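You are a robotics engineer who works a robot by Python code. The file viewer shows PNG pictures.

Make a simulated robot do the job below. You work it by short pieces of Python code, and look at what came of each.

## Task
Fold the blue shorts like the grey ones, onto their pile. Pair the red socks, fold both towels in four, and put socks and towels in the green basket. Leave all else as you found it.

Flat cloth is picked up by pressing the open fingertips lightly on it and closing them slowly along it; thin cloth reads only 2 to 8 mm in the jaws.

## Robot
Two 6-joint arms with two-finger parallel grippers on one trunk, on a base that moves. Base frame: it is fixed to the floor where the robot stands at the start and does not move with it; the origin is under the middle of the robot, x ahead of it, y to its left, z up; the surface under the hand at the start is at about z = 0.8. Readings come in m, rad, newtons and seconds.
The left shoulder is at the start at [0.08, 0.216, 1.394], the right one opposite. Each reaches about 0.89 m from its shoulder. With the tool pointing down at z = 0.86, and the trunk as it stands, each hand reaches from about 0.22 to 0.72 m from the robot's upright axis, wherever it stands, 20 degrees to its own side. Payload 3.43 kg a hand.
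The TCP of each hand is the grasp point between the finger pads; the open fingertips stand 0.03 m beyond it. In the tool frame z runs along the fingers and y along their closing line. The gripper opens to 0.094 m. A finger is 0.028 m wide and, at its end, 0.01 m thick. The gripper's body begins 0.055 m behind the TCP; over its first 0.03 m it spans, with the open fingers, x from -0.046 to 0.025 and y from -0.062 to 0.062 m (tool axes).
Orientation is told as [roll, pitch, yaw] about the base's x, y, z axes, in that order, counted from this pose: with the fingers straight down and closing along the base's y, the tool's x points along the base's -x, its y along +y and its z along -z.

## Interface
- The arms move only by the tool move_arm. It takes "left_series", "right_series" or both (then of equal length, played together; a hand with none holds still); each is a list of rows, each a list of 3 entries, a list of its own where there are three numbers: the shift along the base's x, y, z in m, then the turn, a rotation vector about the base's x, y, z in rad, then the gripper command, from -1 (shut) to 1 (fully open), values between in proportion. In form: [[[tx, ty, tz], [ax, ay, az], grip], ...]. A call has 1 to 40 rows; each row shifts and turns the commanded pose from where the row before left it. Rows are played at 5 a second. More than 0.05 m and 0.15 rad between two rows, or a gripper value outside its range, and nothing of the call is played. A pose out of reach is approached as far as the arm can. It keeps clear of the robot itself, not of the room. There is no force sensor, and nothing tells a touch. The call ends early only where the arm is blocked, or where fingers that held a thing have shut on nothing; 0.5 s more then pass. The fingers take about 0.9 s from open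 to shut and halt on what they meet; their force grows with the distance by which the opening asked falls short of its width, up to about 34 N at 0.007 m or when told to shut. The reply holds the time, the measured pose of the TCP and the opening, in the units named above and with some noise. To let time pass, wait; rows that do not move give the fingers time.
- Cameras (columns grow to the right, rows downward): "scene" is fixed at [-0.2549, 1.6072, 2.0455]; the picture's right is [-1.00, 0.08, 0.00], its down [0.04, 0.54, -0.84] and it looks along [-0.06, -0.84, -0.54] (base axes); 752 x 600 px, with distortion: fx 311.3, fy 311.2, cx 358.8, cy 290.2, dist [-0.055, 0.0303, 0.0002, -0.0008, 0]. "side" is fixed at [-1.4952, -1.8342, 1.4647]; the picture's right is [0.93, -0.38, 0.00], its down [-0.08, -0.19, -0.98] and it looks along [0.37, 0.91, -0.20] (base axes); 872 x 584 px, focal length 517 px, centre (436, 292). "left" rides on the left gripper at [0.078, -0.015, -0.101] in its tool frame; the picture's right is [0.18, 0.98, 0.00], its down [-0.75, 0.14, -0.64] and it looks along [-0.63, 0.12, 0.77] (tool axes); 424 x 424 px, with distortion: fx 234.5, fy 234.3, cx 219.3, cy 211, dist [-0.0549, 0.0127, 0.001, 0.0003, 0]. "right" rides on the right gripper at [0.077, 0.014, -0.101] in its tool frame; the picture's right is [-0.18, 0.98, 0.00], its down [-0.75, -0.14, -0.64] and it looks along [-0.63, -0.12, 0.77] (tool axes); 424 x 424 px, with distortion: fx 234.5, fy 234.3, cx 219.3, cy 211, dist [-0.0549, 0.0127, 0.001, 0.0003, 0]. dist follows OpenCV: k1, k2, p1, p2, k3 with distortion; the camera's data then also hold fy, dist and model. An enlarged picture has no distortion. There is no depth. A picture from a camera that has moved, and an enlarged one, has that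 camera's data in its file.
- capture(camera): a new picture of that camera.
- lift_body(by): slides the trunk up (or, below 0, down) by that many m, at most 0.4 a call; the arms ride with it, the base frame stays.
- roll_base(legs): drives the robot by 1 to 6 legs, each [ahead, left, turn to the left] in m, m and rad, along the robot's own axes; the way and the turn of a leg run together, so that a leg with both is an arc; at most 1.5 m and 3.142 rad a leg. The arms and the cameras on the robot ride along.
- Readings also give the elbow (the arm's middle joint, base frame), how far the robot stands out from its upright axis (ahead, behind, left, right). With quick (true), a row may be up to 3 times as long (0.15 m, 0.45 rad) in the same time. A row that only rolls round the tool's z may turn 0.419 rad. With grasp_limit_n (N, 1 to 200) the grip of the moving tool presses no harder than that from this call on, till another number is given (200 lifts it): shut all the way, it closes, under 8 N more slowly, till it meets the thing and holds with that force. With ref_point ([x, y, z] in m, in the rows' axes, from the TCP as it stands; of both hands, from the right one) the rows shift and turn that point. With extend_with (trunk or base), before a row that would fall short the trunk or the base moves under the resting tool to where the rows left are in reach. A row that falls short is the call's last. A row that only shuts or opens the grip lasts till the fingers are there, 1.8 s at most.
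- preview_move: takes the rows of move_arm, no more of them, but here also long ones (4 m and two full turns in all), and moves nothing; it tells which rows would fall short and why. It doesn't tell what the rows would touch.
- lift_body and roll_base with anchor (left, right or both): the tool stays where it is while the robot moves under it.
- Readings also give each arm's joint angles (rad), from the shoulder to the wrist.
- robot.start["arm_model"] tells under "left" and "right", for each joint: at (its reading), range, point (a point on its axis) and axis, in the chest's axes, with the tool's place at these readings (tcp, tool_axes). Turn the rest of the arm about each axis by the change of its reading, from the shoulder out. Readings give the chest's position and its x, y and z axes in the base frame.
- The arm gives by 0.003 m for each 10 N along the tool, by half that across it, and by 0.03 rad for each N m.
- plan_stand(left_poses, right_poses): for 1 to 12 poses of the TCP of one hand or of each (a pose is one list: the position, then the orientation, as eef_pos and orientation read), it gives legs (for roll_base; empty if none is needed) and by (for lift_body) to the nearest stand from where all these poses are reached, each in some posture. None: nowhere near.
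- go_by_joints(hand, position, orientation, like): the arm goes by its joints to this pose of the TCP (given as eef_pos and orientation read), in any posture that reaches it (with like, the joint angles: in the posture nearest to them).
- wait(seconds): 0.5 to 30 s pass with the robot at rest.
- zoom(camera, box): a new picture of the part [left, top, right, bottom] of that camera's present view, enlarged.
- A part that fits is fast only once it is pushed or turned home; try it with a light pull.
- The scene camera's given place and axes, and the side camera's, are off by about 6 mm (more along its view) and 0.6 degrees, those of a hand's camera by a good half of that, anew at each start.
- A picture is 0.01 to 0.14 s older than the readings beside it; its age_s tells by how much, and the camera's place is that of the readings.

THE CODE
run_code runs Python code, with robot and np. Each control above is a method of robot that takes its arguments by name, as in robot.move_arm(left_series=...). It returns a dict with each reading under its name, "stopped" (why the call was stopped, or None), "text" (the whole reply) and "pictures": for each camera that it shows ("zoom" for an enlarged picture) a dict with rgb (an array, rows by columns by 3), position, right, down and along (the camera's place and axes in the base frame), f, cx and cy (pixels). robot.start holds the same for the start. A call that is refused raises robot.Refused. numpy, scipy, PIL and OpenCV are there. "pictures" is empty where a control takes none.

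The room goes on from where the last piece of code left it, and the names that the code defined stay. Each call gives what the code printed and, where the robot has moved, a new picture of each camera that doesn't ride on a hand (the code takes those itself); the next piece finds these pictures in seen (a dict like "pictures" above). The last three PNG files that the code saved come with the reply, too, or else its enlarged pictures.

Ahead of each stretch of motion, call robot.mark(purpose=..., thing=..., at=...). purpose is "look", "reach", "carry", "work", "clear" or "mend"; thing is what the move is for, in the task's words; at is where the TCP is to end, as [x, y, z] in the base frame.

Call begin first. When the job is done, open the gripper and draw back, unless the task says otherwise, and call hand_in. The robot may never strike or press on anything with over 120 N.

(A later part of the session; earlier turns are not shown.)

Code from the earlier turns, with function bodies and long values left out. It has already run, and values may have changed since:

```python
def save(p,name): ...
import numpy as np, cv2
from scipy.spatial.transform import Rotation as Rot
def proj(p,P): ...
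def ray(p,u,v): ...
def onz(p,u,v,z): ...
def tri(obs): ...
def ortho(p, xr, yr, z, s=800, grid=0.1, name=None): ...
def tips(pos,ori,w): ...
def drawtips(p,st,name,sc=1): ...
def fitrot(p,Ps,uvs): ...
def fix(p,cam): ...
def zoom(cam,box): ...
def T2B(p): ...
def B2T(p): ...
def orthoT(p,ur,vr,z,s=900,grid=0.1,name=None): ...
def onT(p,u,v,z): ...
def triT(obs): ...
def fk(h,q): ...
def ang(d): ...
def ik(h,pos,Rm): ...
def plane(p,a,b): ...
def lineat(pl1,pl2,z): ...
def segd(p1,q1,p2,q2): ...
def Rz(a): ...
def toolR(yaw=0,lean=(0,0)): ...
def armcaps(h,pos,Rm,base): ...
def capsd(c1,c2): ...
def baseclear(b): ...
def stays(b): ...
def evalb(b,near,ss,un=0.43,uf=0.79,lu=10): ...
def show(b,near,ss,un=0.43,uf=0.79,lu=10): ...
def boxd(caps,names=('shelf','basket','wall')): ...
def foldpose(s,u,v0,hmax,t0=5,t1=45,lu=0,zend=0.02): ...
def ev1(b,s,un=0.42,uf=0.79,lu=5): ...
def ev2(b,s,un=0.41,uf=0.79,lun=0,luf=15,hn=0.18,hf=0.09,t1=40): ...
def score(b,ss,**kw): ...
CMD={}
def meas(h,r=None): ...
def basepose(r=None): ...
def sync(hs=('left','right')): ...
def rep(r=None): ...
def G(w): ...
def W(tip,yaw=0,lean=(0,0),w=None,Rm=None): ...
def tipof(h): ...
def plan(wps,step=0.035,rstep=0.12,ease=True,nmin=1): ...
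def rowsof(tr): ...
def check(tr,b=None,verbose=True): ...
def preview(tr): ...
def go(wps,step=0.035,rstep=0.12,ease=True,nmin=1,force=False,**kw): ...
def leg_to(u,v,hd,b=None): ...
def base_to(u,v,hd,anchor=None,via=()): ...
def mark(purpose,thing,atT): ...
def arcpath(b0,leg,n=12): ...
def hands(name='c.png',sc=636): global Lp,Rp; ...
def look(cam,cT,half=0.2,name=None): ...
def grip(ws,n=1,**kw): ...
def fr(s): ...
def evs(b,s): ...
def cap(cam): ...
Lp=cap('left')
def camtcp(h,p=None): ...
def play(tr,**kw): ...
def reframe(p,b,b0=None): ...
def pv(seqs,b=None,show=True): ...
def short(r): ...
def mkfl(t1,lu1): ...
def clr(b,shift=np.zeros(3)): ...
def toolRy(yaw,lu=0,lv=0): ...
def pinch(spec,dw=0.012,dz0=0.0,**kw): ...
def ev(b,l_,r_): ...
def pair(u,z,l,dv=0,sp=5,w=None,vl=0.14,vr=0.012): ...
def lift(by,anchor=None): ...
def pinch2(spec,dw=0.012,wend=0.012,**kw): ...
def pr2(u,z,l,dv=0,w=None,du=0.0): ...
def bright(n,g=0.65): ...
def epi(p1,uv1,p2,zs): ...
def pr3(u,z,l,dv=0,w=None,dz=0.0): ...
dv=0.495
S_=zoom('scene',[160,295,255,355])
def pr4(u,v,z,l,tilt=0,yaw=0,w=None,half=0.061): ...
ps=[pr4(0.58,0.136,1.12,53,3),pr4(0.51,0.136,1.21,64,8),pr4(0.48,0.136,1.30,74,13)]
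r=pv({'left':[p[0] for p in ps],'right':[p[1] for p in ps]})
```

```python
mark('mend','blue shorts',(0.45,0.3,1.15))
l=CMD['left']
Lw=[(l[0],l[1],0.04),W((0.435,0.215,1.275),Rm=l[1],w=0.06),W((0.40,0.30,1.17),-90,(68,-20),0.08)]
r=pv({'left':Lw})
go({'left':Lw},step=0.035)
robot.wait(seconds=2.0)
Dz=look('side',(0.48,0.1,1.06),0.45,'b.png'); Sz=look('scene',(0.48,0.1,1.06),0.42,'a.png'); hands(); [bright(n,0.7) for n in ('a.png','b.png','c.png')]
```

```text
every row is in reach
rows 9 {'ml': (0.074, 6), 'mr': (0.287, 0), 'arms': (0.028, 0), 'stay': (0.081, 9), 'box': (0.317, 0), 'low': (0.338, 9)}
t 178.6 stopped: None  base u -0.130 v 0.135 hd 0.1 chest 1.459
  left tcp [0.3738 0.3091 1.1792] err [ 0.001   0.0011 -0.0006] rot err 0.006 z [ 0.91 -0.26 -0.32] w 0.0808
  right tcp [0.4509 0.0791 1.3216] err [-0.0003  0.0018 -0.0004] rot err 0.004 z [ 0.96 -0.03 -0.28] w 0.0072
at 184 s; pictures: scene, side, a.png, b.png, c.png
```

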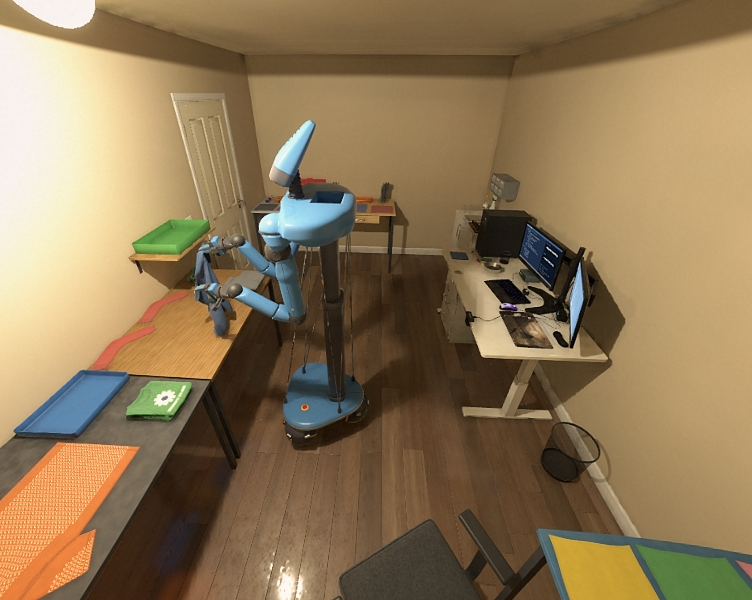

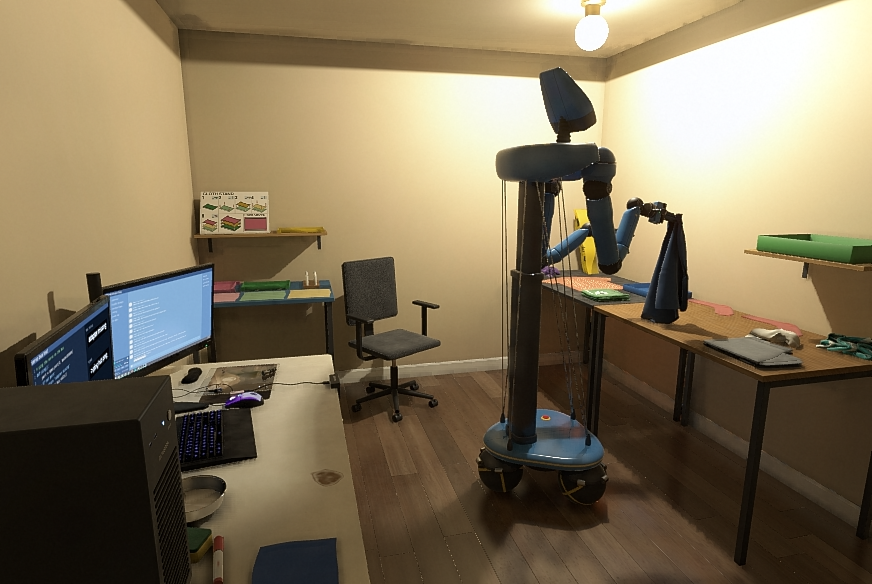

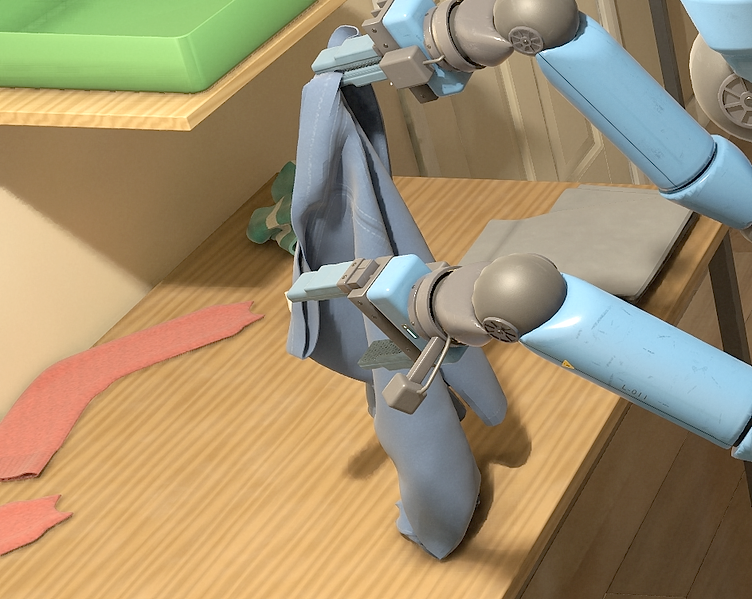

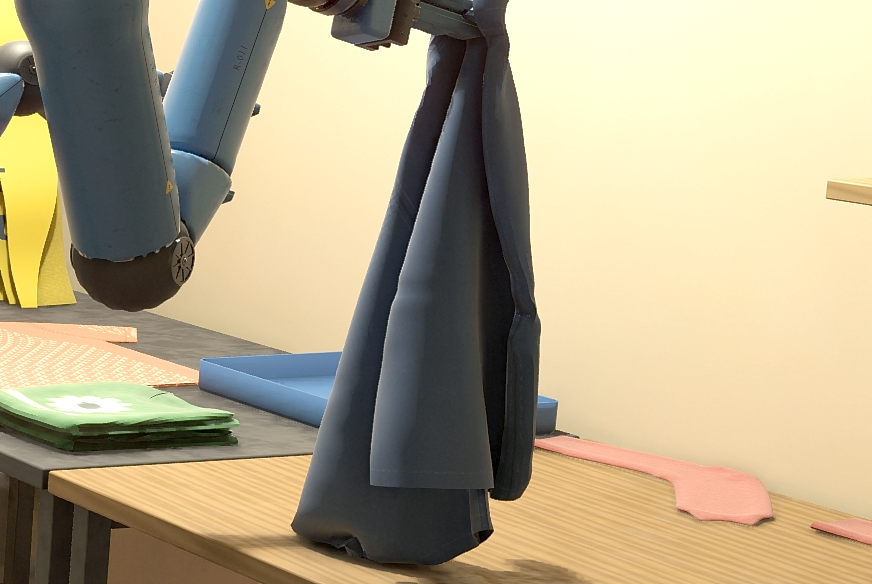

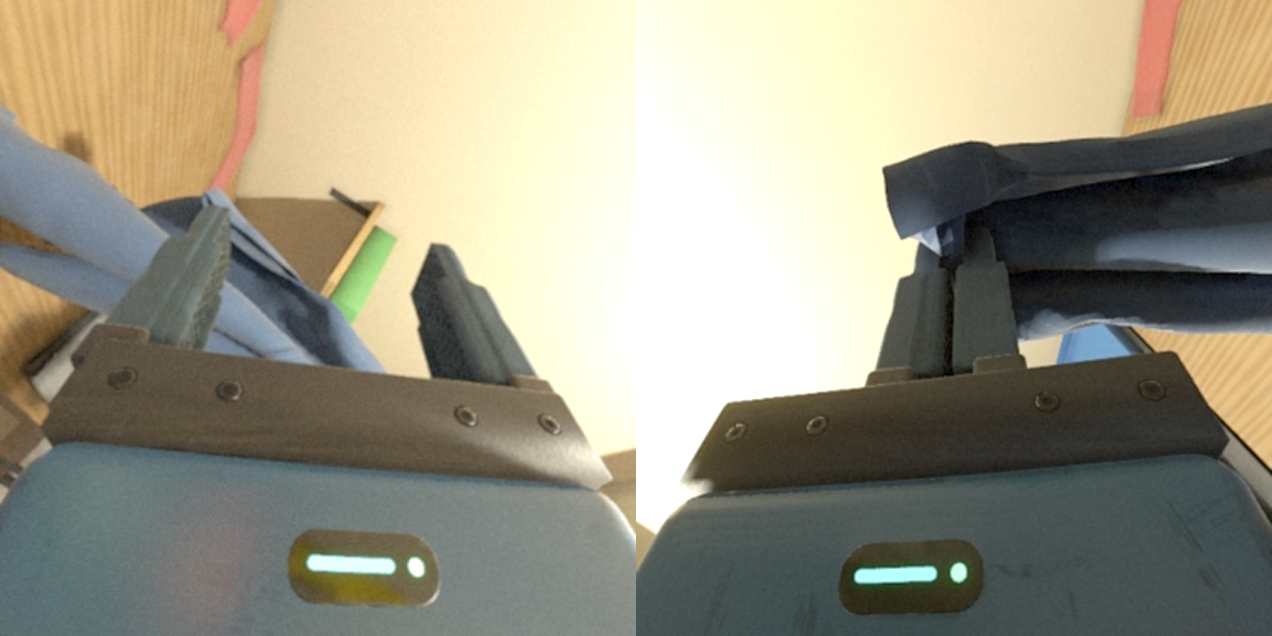

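```python
rep()
Sz=look('scene',(0.48,0.13,1.08),0.42,'a.png'); Dz=look('side',(0.48,0.13,1.08),0.45,'b.png'); hands()
```

```text
t 178.6 stopped: None  base u -0.130 v 0.135 hd 0.1 chest 1.459
  left tcp [0.3738 0.3091 1.1792] err [ 0.001   0.0011 -0.0006] rot err 0.006 z [ 0.91 -0.26 -0.32] w 0.0808
  right tcp [0.4509 0.0791 1.3216] err [-0.0003  0.0018 -0.0004] rot err 0.004 z [ 0.96 -0.03 -0.28] w 0.0072
at 189 s; pictures: a.png, b.png, c.png
```

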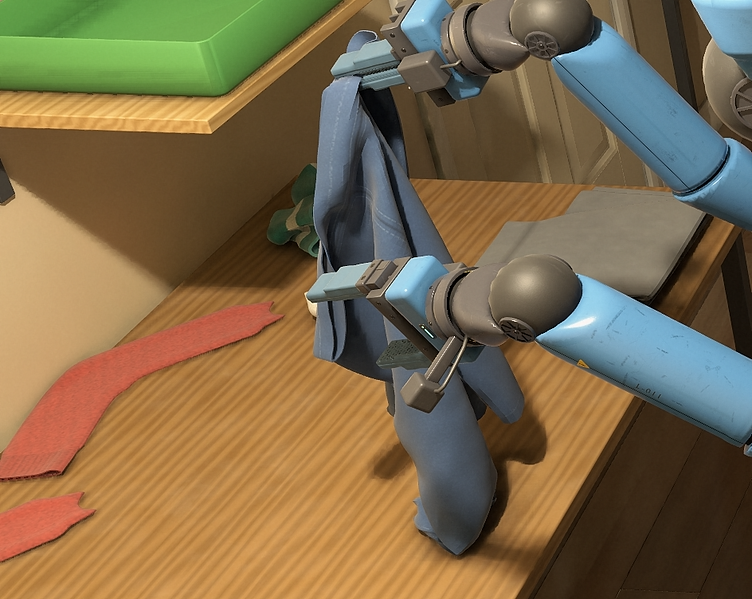

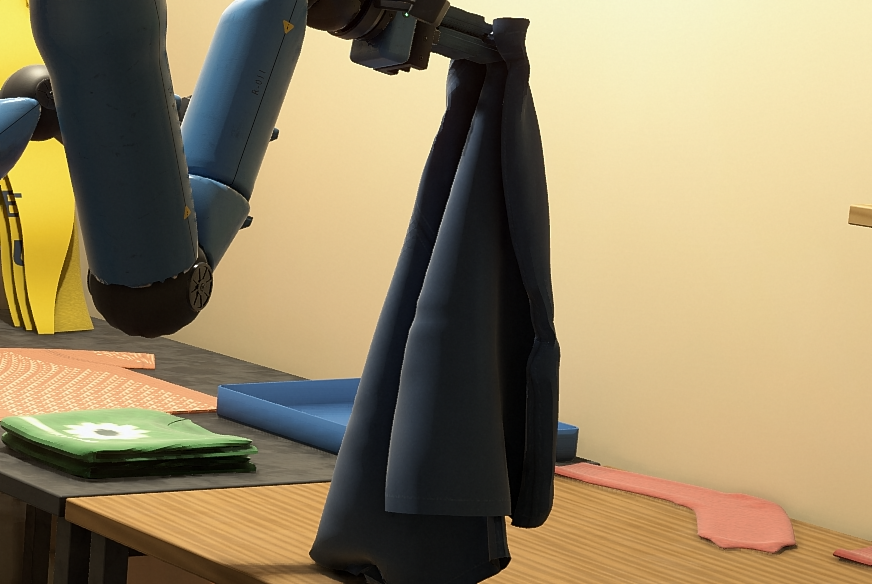

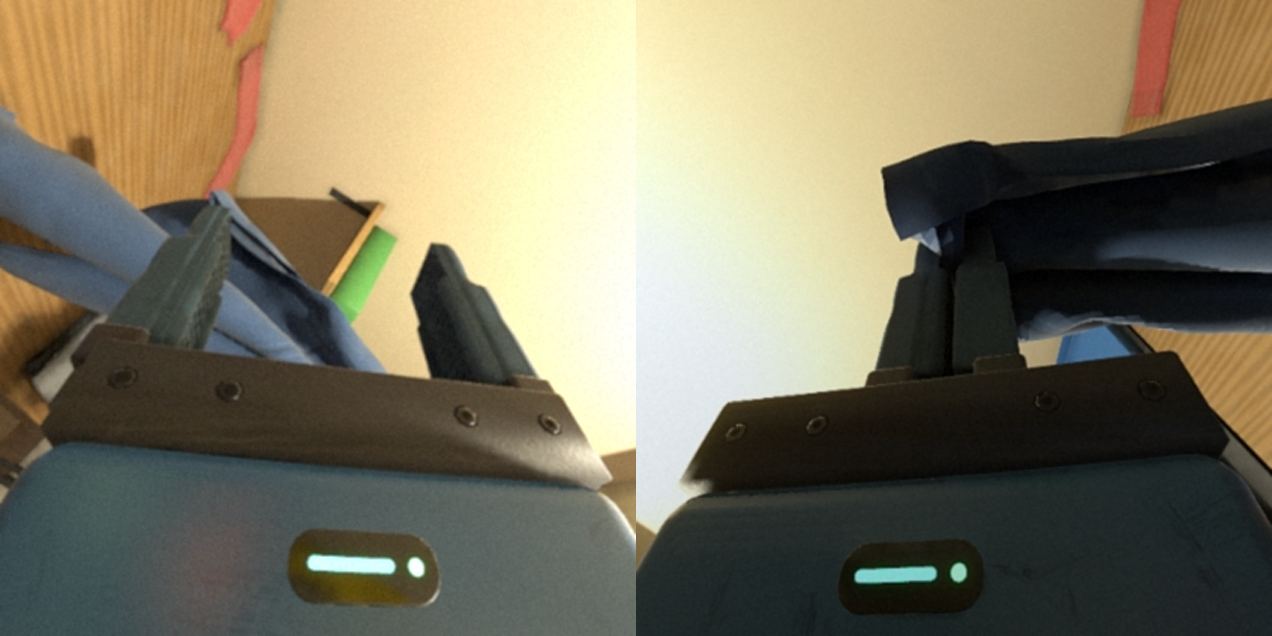

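```python
print(triT([(Sz,317,357),(Dz,540,526)]), triT([(Sz,317,357),(Lp,215*424/636,190*424/636)]))
S2=look('scene',(0.55,0.1,1.03),0.16,'a.png'); D2=look('side',(0.55,0.1,1.05),0.3,'b.png'); bright('b.png',0.5)
L2z=zoom('left',[90,90,270,270]); save(L2z,'c.png')
```

```text
(array([0.5991, 0.0609, 0.9033]), array([0.0512, 0.0512])) (array([0.5363, 0.1741, 1.0356]), array([0.0003, 0.0003]))
at 190 s; pictures: a.png, b.png, c.png
```

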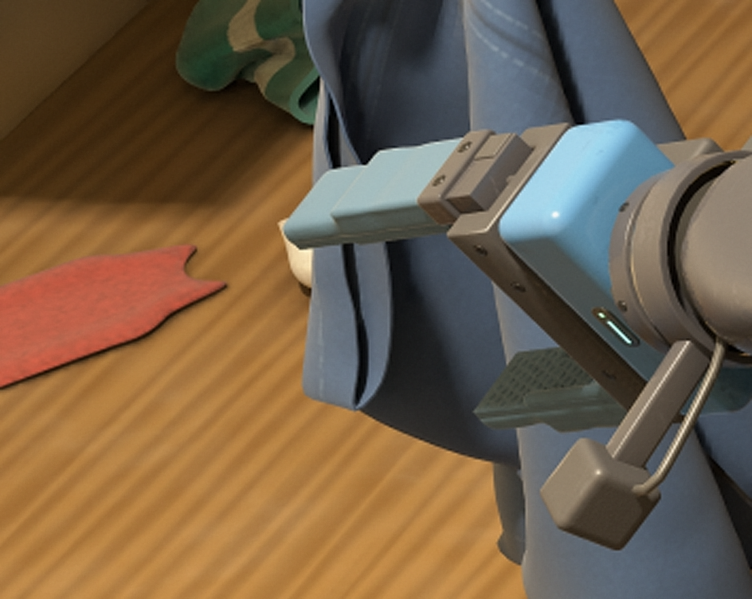

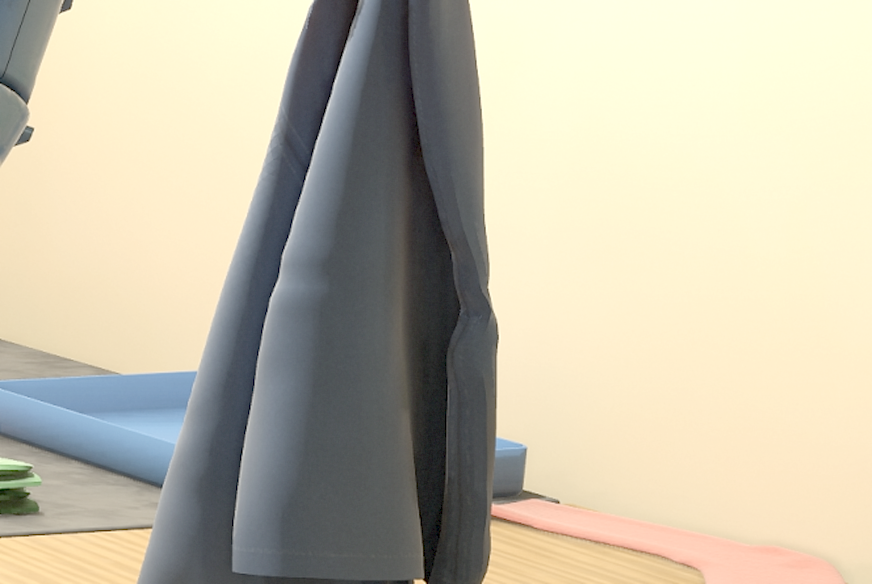

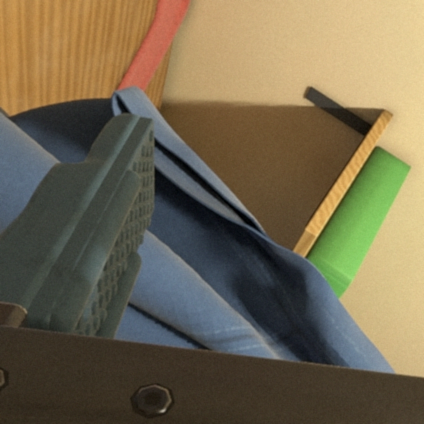

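```python
for a,b in [((355,409),(114,95)),((355,409),(112,105)),((303,397),(135,87)),((303,397),(125,90)),((345,130),(262,229)),((330,100),(262,229)),((310,30),(300,255)),((360,165),(262,229))]:
    print(a,b,triT([(S2,*a),(L2z,*b)]))
for z in (1.02,1.035): print(z,[onT(S2,*q,z) for q in [(355,409),(320,400),(303,397),(400,428),(500,460)]])
print(B2T(Lp['position']),B2T(S2['position']))
for X in [(0.536,0.174,1.036),(0.55,0.15,1.02),(0.52,0.19,1.05)]: print(proj(Dz,T2B(np.array(X))),proj(Rp,T2B(np.array(X)))*1.5)
R2z=zoom('right',[280,30,424,230]); save(R2z,'a.png'); bright('a.png',0.5)
L2z=zoom('left',[120,110,240,230]); save(L2z,'c.png')
```

```text
(355, 409) (114, 95) (array([0.5195, 0.1773, 1.0326]), array([0.0007, 0.0007]))
(355, 409) (112, 105) (array([0.5271, 0.1638, 1.0258]), array([0.0019, 0.0019]))
(303, 397) (135, 87) (array([0.545 , 0.1678, 1.0304]), array([0.0007, 0.0007]))
(303, 397) (125, 90) (array([0.5618, 0.1447, 1.0134]), array([0.0007, 0.0007]))
(345, 130) (262, 229) (array([0.4975, 0.1684, 1.1494]), array([0.0035, 0.0035]))
(330, 100) (262, 229) (array([0.5164, 0.1455, 1.1469]), array([0.0045, 0.0045]))
(310, 30) (300, 255) (array([0.5164, 0.144 , 1.176 ]), array([0.0046, 0.0046]))
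(360, 165) (262, 229) (array([0.4769, 0.1937, 1.1521]), array([0.002, 0.002]))
1.02 [array([0.5321, 0.159 , 1.02  ]), array([0.5482, 0.154 , 1.02  ]), array([0.5557, 0.1525, 1.02  ]), array([0.5091, 0.1701, 1.02  ]), array([0.4619, 0.1879, 1.02  ])]
1.035 [array([0.5175, 0.1795, 1.035 ]), array([0.5334, 0.1746, 1.035 ]), array([0.5407, 0.1731, 1.035 ]), array([0.4948, 0.1904, 1.035 ]), array([0.4483, 0.208 , 1.035 ])]
[0.2921 0.4069 1.1804] [-0.4654  1.5593  2.0455]
[450.8892 328.1084] [596.7589 285.2721]
[478.7741 347.9269] [609.1178 252.9373]
[426.8957 311.9127] [591.6161 311.7287]
at 190 s; pictures: a.png, c.png
```

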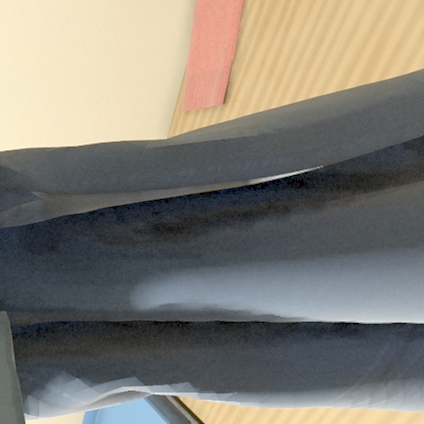

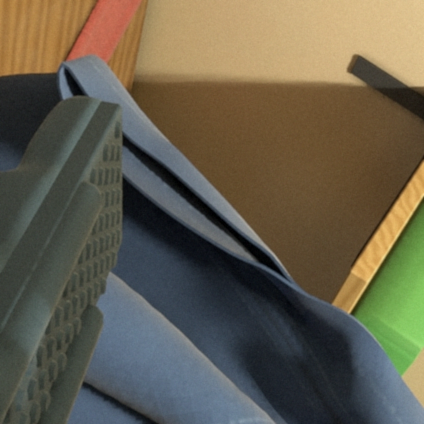

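```python
def Rh(az,lean,yaw=0): return Rz(np.radians(az))@toolR(yaw,(lean,0))
for az,ln in [(-48,84),(-45,75),(-40,84)]:
    Rm=Rh(az,ln); a=Rm[:,2]; g=np.array([0.540,0.154,1.06])
    s=[W(g-0.085*a,Rm=Rm,w=0.07),W(g,Rm=Rm,w=0.07)]
    print(az,ln,[ev(basepose(),p,CMD['right']) for p in s]); print(short(pv({'left':s},show=False)))
G0=look('scene',(0.51,-0.42,0.83),0.2,'a.png')
```

```text
-48 84 [array([0.962, 0.287, 0.206, 0.163, 0.081, 0.384, 0.317, 0.183]), array([0.882, 0.287, 0.187, 0.178, 0.081, 0.305, 0.317, 0.174])]
[]
-45 75 [array([0.794, 0.287, 0.175, 0.158, 0.081, 0.379, 0.317, 0.219]), array([1.063, 0.287, 0.169, 0.173, 0.081, 0.304, 0.317, 0.197])]
[]
-40 84 [array([0.859, 0.287, 0.191, 0.148, 0.081, 0.384, 0.317, 0.183]), array([1.006, 0.287, 0.179, 0.162, 0.081, 0.305, 0.317, 0.174])]
[]
at 190 s; pictures: scene, side, a.png
```

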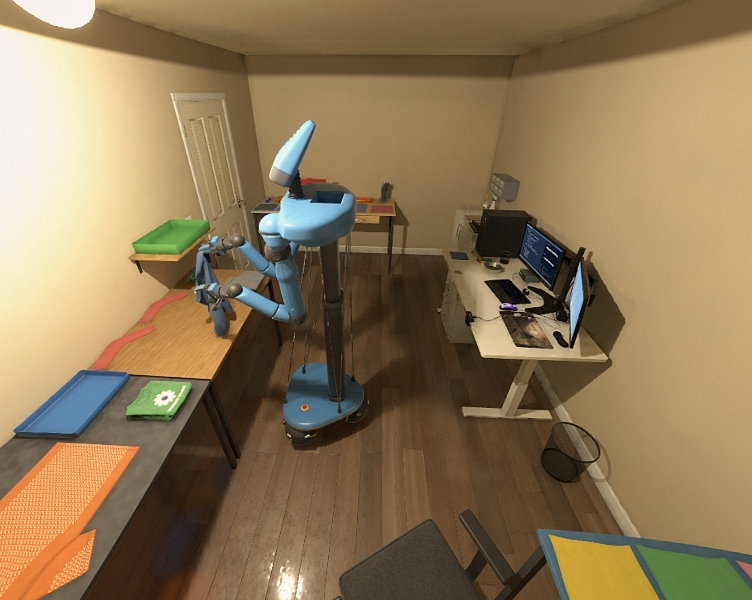

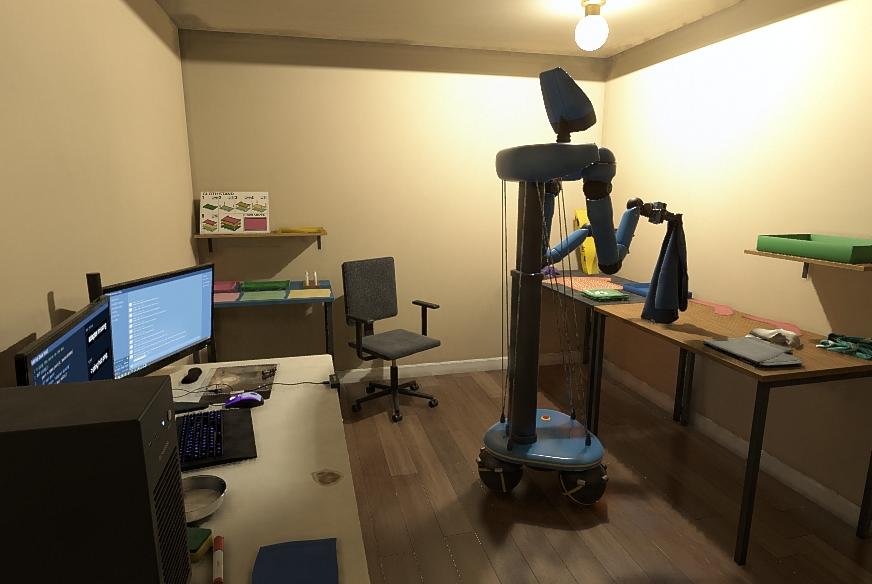

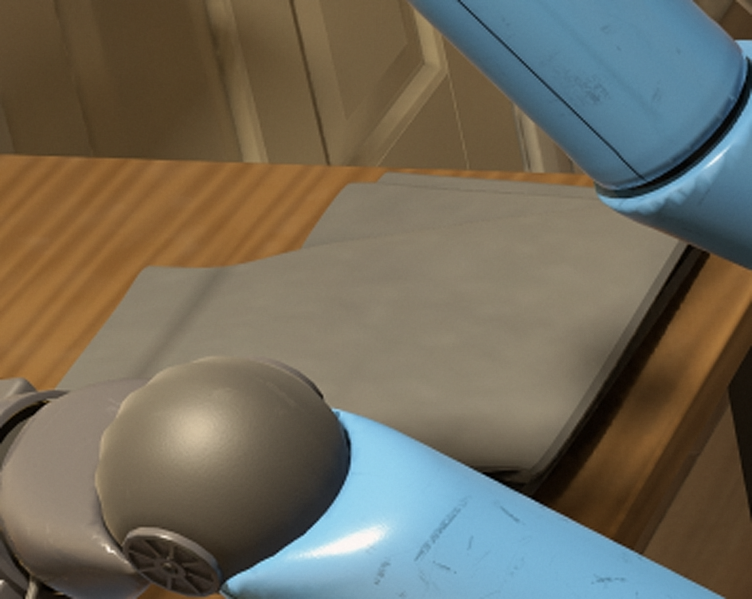

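```python
Rg=Rh(-47,82); ag=Rg[:,2]; g=np.array([0.540,0.154,1.06])
mark('reach','free waist corner of the blue shorts',g-0.03*ag)
r=go({'left':[W((0.445,0.27,1.10),Rm=Rot.from_rotvec(0.7*Rot.from_matrix(Rg@CMD['left'][1].T).as_rotvec()).as_matrix()@CMD['left'][1],w=0.07),W(g-0.08*ag,Rm=Rg,w=0.07)]},rstep=0.14)
Lp0=Lp; hands(); S3=look('scene',(0.52,0.18,1.08),0.16,'a.png')
```

```text
rows 11 {'ml': (0.167, 0), 'mr': (0.287, 0), 'arms': (0.178, 0), 'stay': (0.081, 11), 'box': (0.317, 0), 'low': (0.19, 11)}
t 192.3 stopped: None  base u -0.130 v 0.135 hd 0.1 chest 1.459
  left tcp [0.4664 0.2346 1.075 ] err [ 0.0006  0.0009 -0.0003] rot err 0.005 z [ 0.68 -0.72 -0.14] w 0.0716
  right tcp [0.4505 0.0791 1.3219] err [-0.0007  0.0018 -0.0001] rot err 0.004 z [ 0.96 -0.03 -0.28] w 0.0072
at 192 s; pictures: scene, side, c.png, a.png
```

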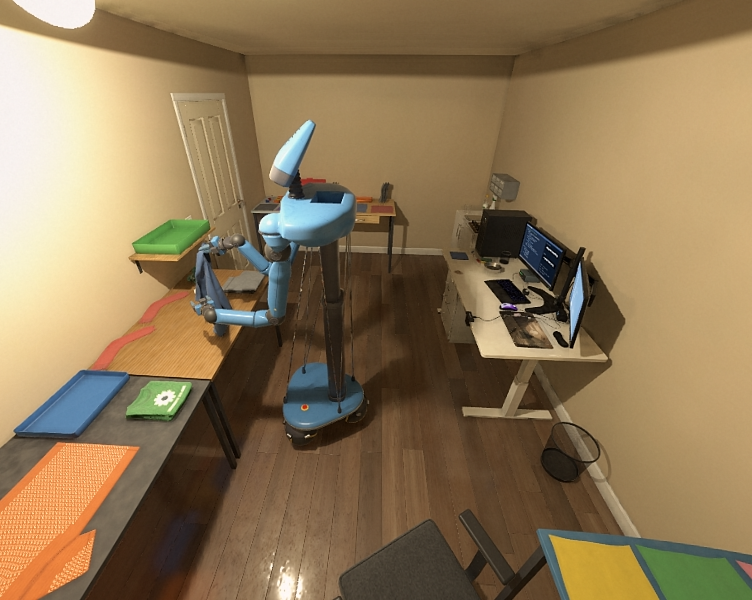

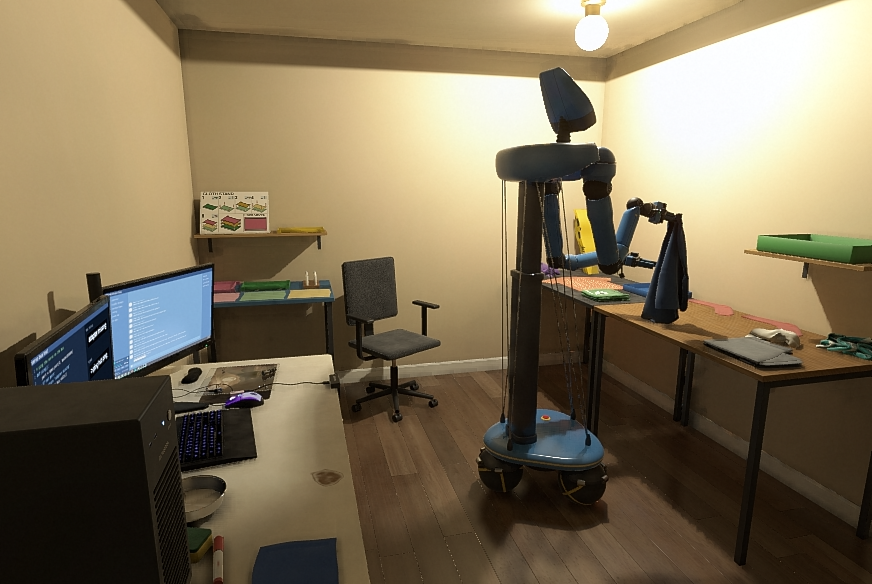

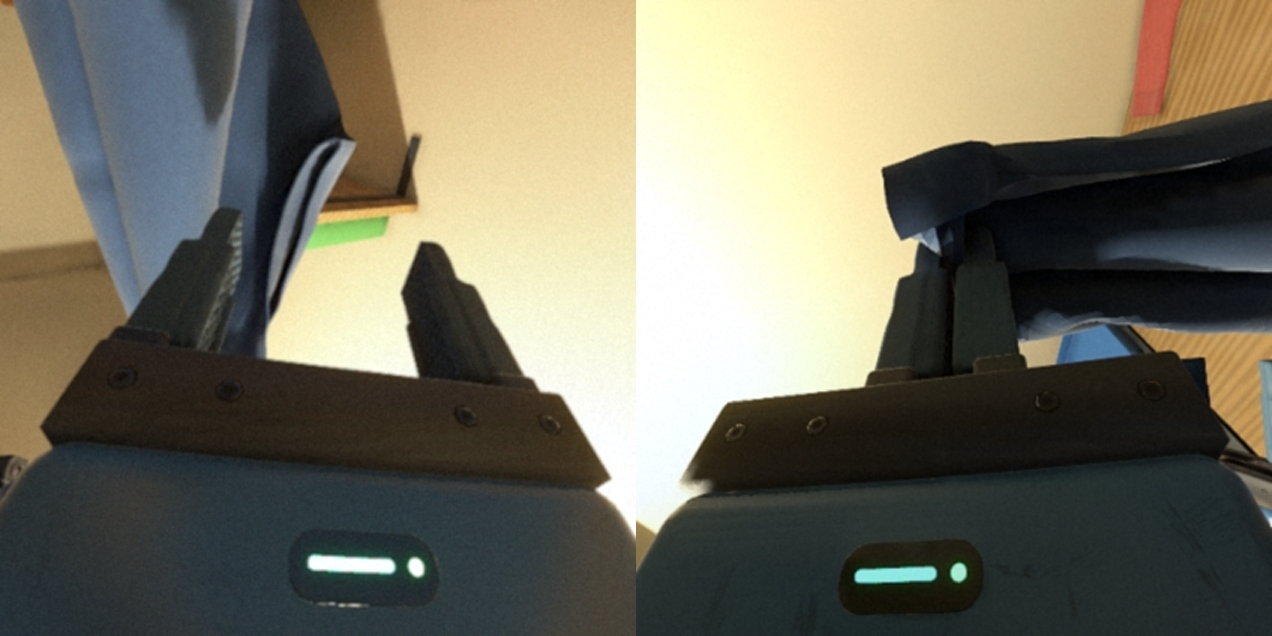

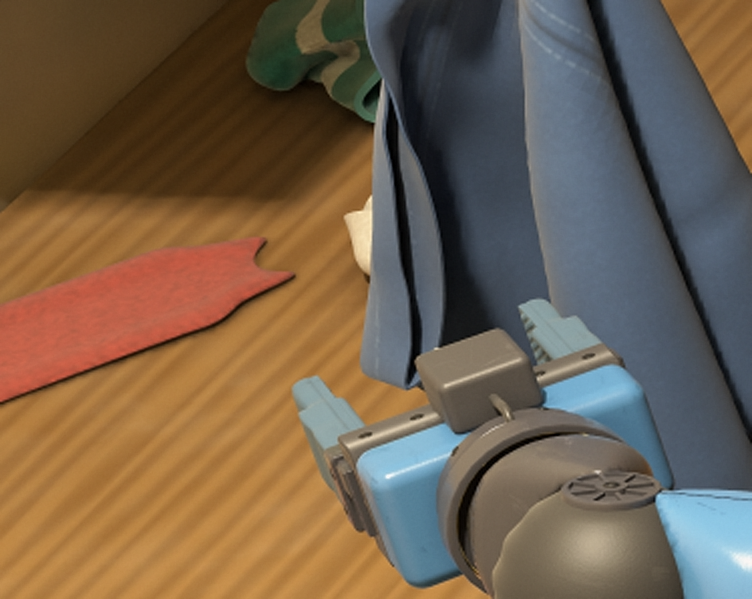

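```python
L3=zoom('left',[150,70,290,230]); save(L3,'a.png')
k=424/636
print(triT([(S2,355,409),(Lp,338*k,139*k)]), triT([(S2,303,397),(Lp,356*k,141*k)]))
print(triT([(S3,404,135),(Lp,271*k,318*k)]))
Pm,Rm=meas('left')
for q in [triT([(S2,355,409),(Lp,338*k,139*k)])[0],triT([(S2,303,397),(Lp,356*k,141*k)])[0],triT([(S3,404,135),(Lp,271*k,318*k)])[0]]: print(Rm.T@(q-Pm))
```

```text
(array([0.5254, 0.1712, 1.0276]), array([0.0017, 0.0017])) (array([0.548 , 0.1648, 1.028 ]), array([0.0011, 0.0011]))
(array([0.5076, 0.1563, 1.1395]), array([0.0029, 0.0029]))
[ 0.0346 -0.0001  0.0925]
[0.0313 0.012  0.1123]
[-0.0759 -0.0236  0.0752]
at 192 s; pictures: a.png
```

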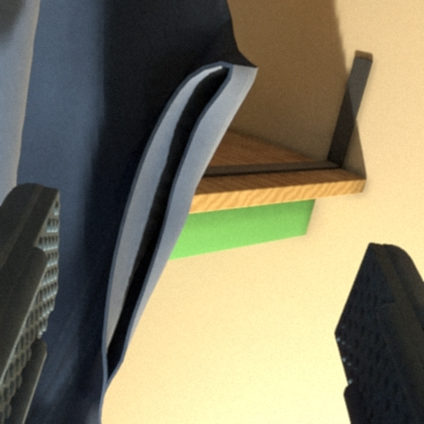

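```python
Rg=CMD['left'][1]; t1=tipof('left')+Rg@np.array([0.003,-0.004,0.091])
r=go({'left':[W(t1,Rm=Rg,w=0.062)]},step=0.03)
r=grip({'left':0.0},n=2)
hands(); S3=look('scene',(0.52,0.18,1.08),0.16,'a.png')
```

```text
rows 5 {'ml': (0.884, 5), 'mr': (0.287, 0), 'arms': (0.183, 5), 'stay': (0.081, 5), 'box': (0.296, 5), 'low': (0.174, 5)}
t 193.8 stopped: None  base u -0.130 v 0.135 hd 0.1 chest 1.459
  left tcp [0.525  0.1658 1.0599] err [0.001  0.0005 0.0002] rot err 0.005 z [ 0.68 -0.72 -0.14] w 0.0628
  right tcp [0.4508 0.0791 1.3217] err [-0.0004  0.0018 -0.0003] rot err 0.004 z [ 0.96 -0.03 -0.28] w 0.0072
t 195.6 stopped: None  base u -0.130 v 0.135 hd 0.1 chest 1.459
  left tcp [0.5251 0.1657 1.0592] err [ 0.0011  0.0004 -0.0005] rot err 0.003 z [ 0.68 -0.72 -0.14] w 0.0064
  right tcp [0.4509 0.079  1.3216] err [-0.0003  0.0017 -0.0004] rot err 0.004 z [ 0.96 -0.03 -0.28] w 0.0072
at 196 s; pictures: scene, side, c.png, a.png
```

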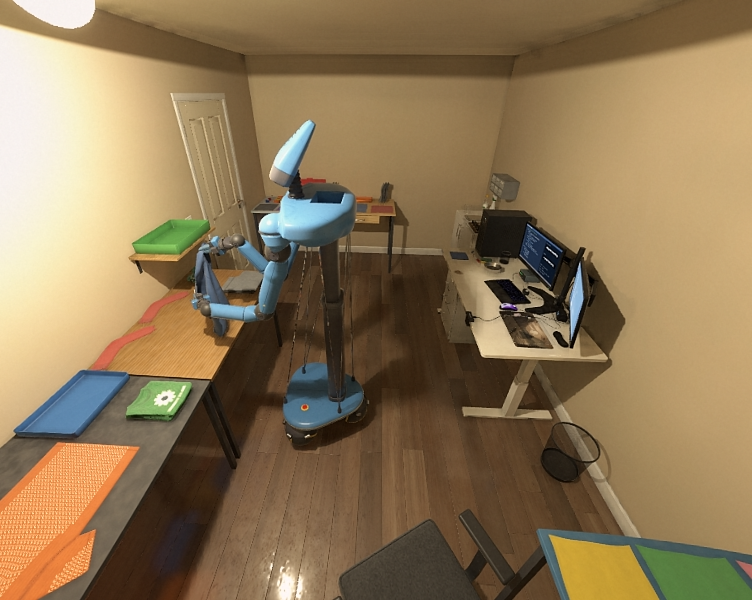

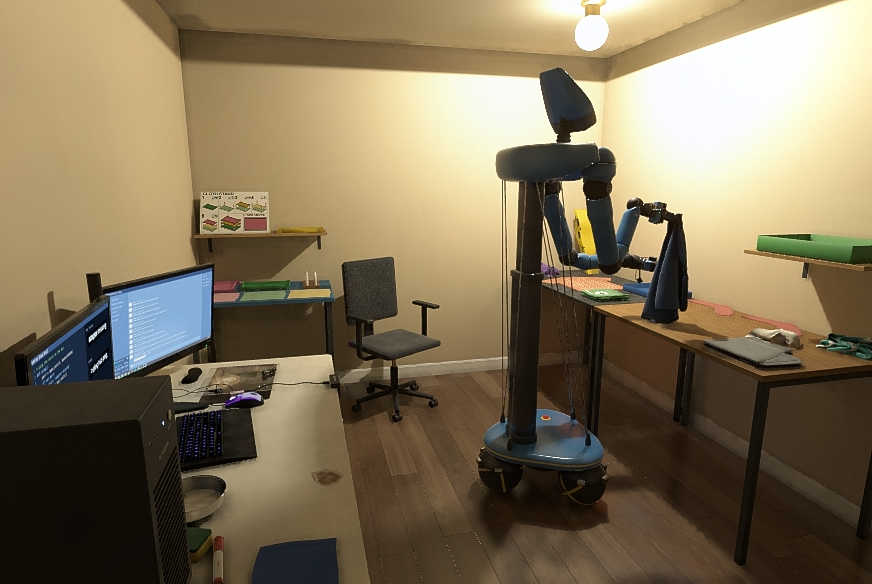

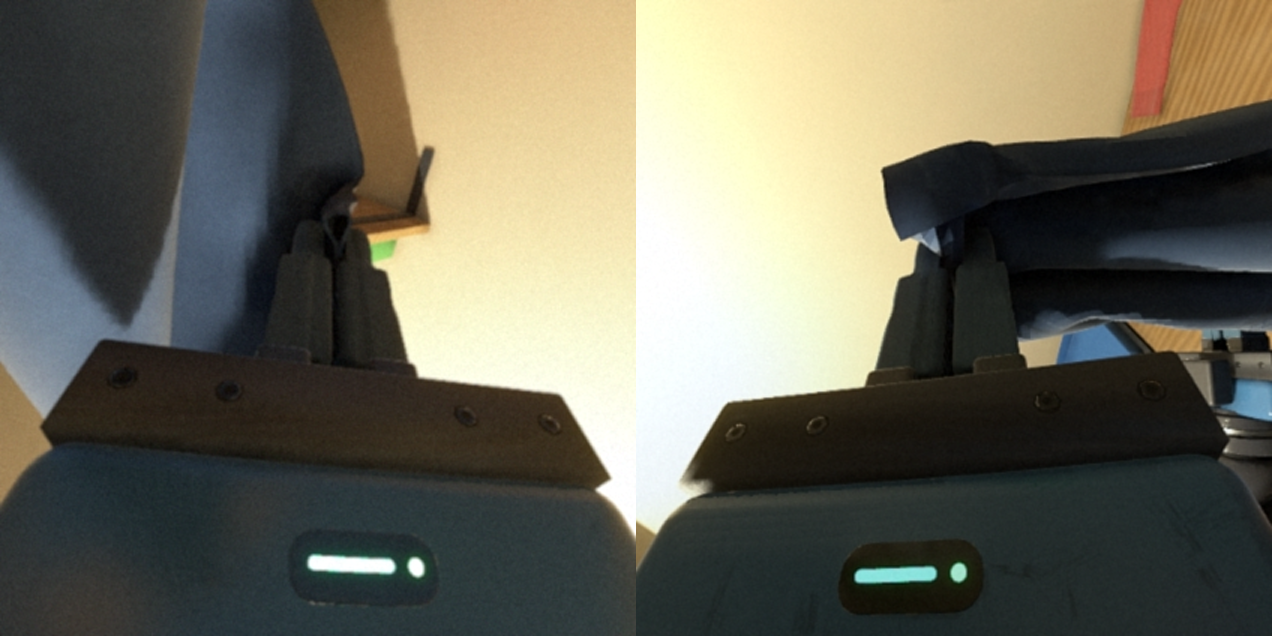

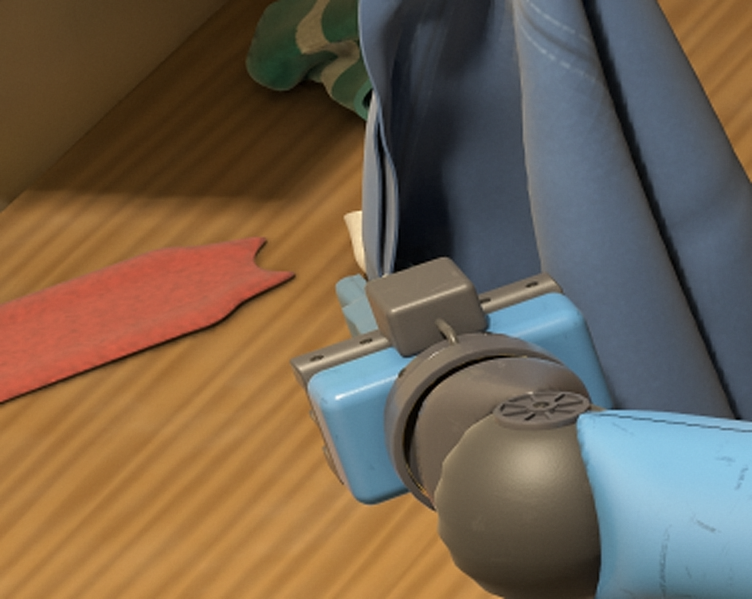

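```python
def WT(tcp,Rm,w=None): return (np.array(tcp,float),Rm,w)
def slerpR(Ra,Rb,f): return Rot.from_rotvec(f*Rot.from_matrix(Rb@Ra.T).as_rotvec()).as_matrix()@Ra
RL1=toolR(-90,(72,0)); RR1=toolR(90,(72,0))
L0,R0_=CMD['left'],CMD['right']
sl=[WT((0.50,0.235,1.11),slerpR(L0[1],RL1,0.33)),WT((0.465,0.285,1.21),slerpR(L0[1],RL1,0.68)),WT((0.44,0.302,1.315),RL1)]
sr=[WT((0.448,0.06,1.32),slerpR(R0_[1],RR1,0.33)),WT((0.444,0.036,1.318),slerpR(R0_[1],RR1,0.68)),WT((0.44,0.018,1.315),RR1)]
print([np.linalg.norm(a[0]-b[0]).round(3) for a,b in zip(sl,sr)])
print(short(pv({'left':sl,'right':sr},show=False))); check(plan({'left':sl,'right':sr}))
```

```text
[np.float64(0.278), np.float64(0.272), np.float64(0.284)]
[]
rows 15 {'ml': (0.14, 15), 'mr': (0.176, 15), 'arms': (0.174, 8), 'stay': (0.081, 1), 'box': (0.296, 0), 'low': (0.174, 0)}
at 196 s; pictures: scene, side
```

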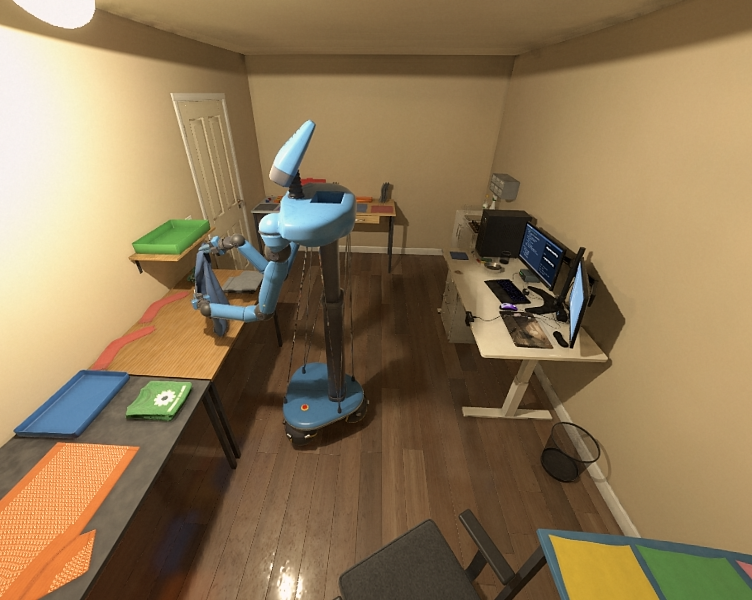

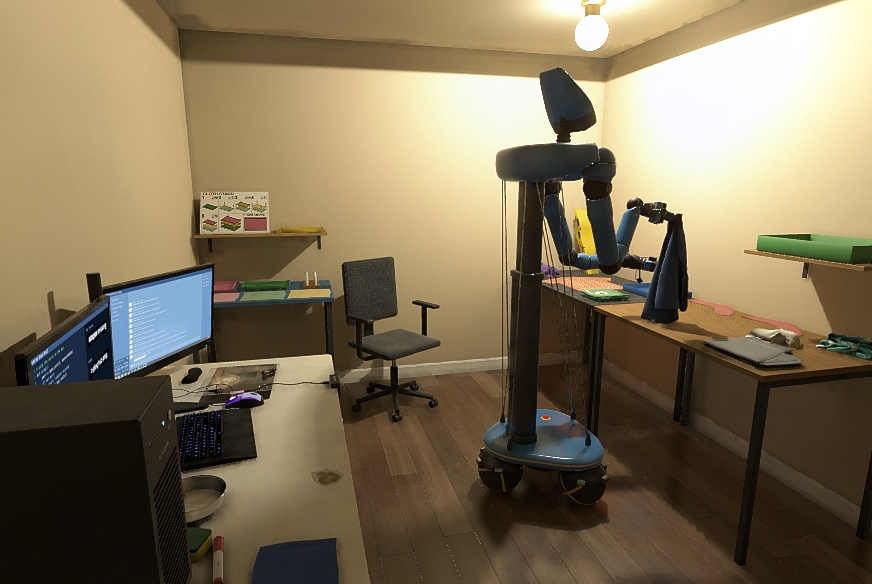

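```python
mark('work','spread the blue shorts',sl[-1][0])
r=go({'left':sl,'right':sr},step=0.03)
Sz=look('scene',(0.46,0.16,1.08),0.42,'a.png'); Dz=look('side',(0.46,0.16,1.08),0.45,'b.png'); bright('b.png',0.6); hands()
```

```text
rows 15 {'ml': (0.14, 15), 'mr': (0.176, 15), 'arms': (0.174, 8), 'stay': (0.081, 1), 'box': (0.296, 0), 'low': (0.174, 0)}
t 200.1 stopped: None  base u -0.130 v 0.135 hd 0.1 chest 1.459
  left tcp [0.4411 0.3035 1.3144] err [ 0.0011  0.0015 -0.0006] rot err 0.004 z [ 0.95  0.   -0.31] w 0.0064
  right tcp [0.4391 0.0194 1.3151] err [-0.0009  0.0014  0.0001] rot err 0.005 z [ 0.95 -0.   -0.31] w 0.0072
at 203 s; pictures: scene, side, a.png, b.png, c.png
```

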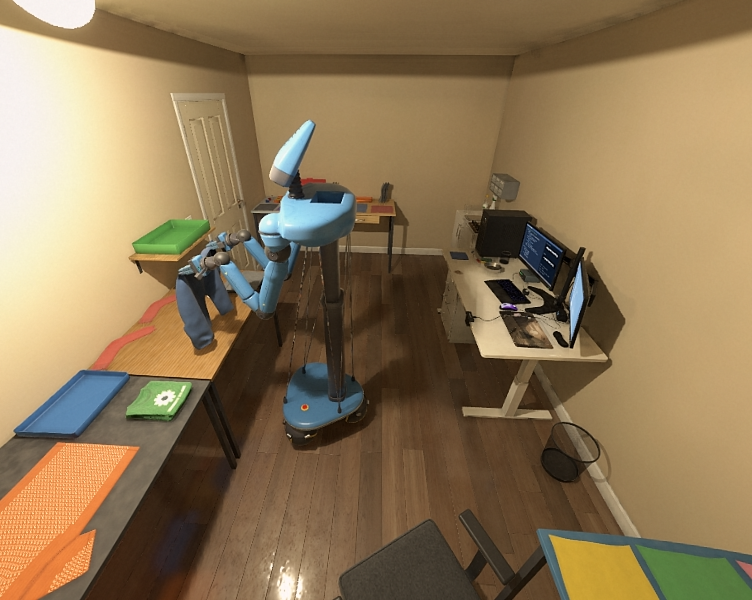

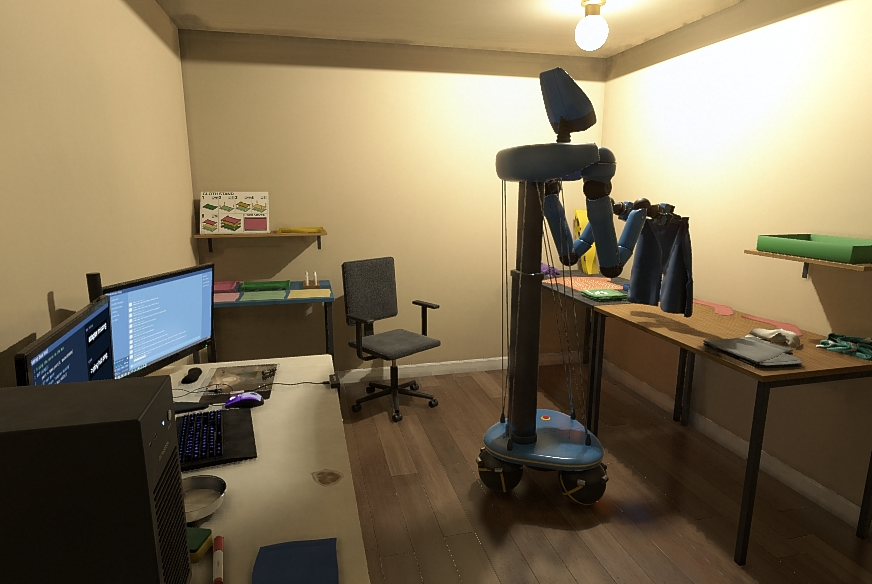

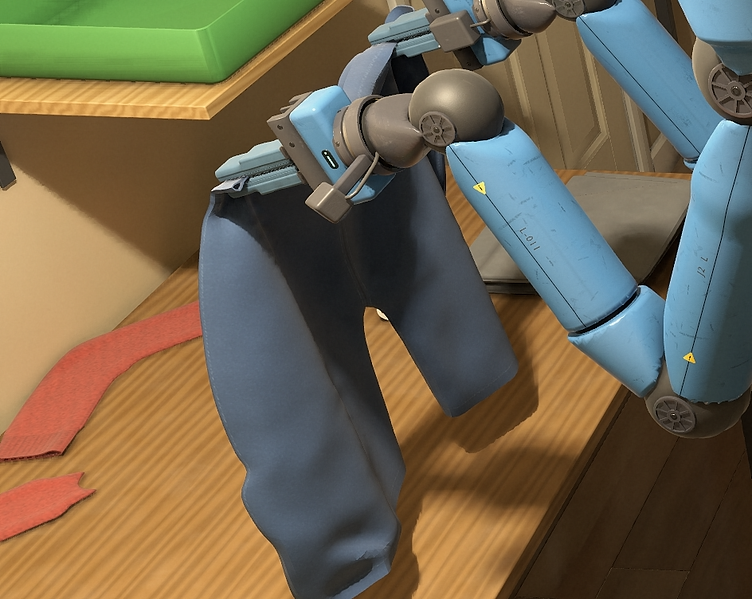

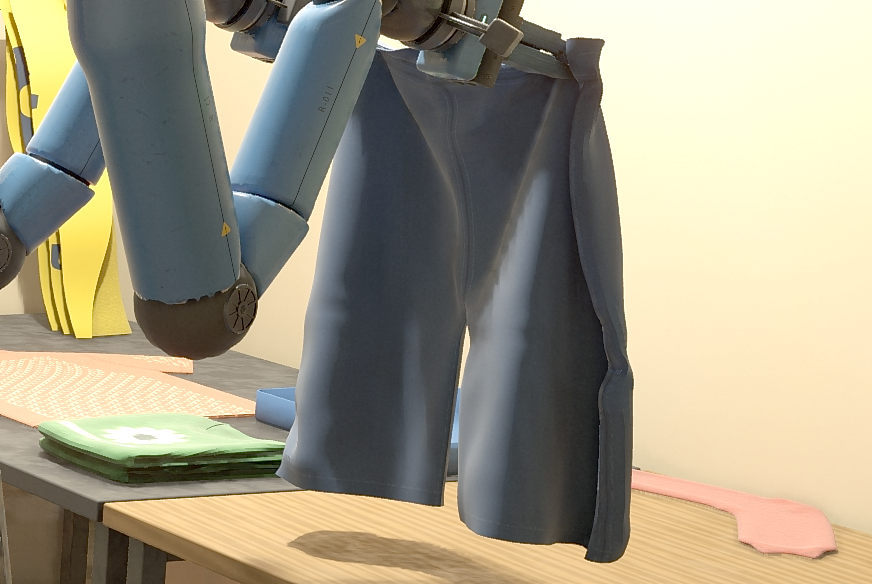

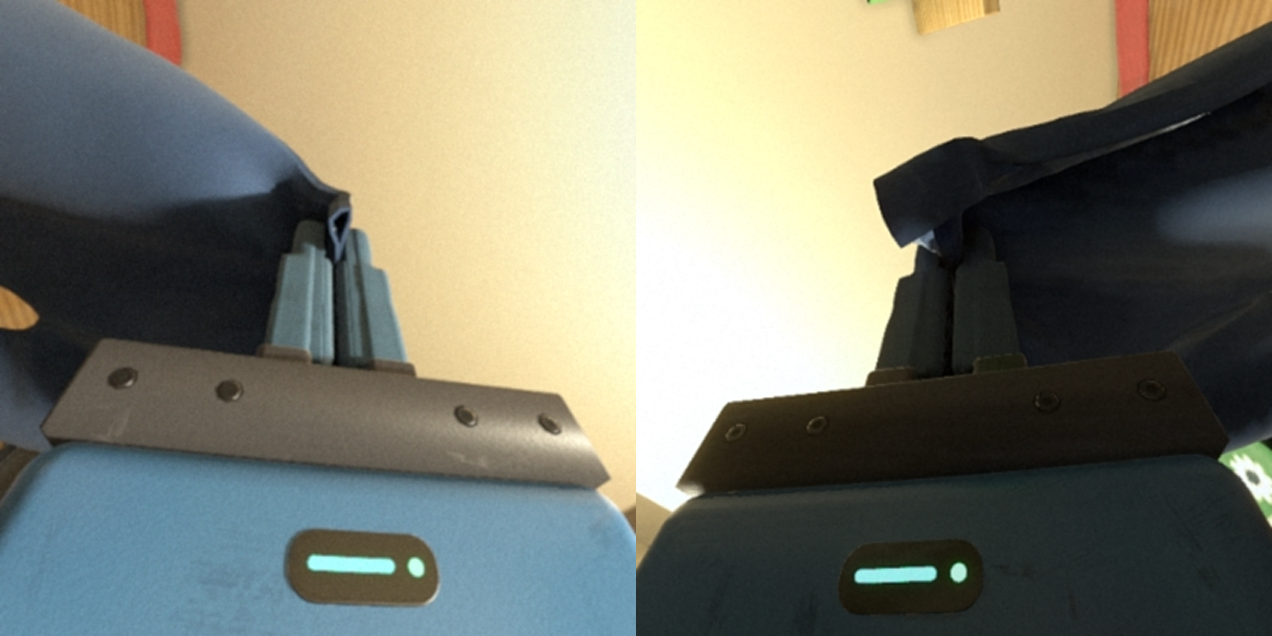

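```python
S2=look('scene',(0.46,0.16,0.93),0.36,'a.png'); D2=look('side',(0.46,0.16,0.93),0.25,'b.png'); bright('b.png',0.55)
orthoT(S2,(0.25,0.75),(-0.25,0.55),0.8,900,0.1,'c.png')
```

```text
at 206 s; pictures: a.png, b.png, c.png
```

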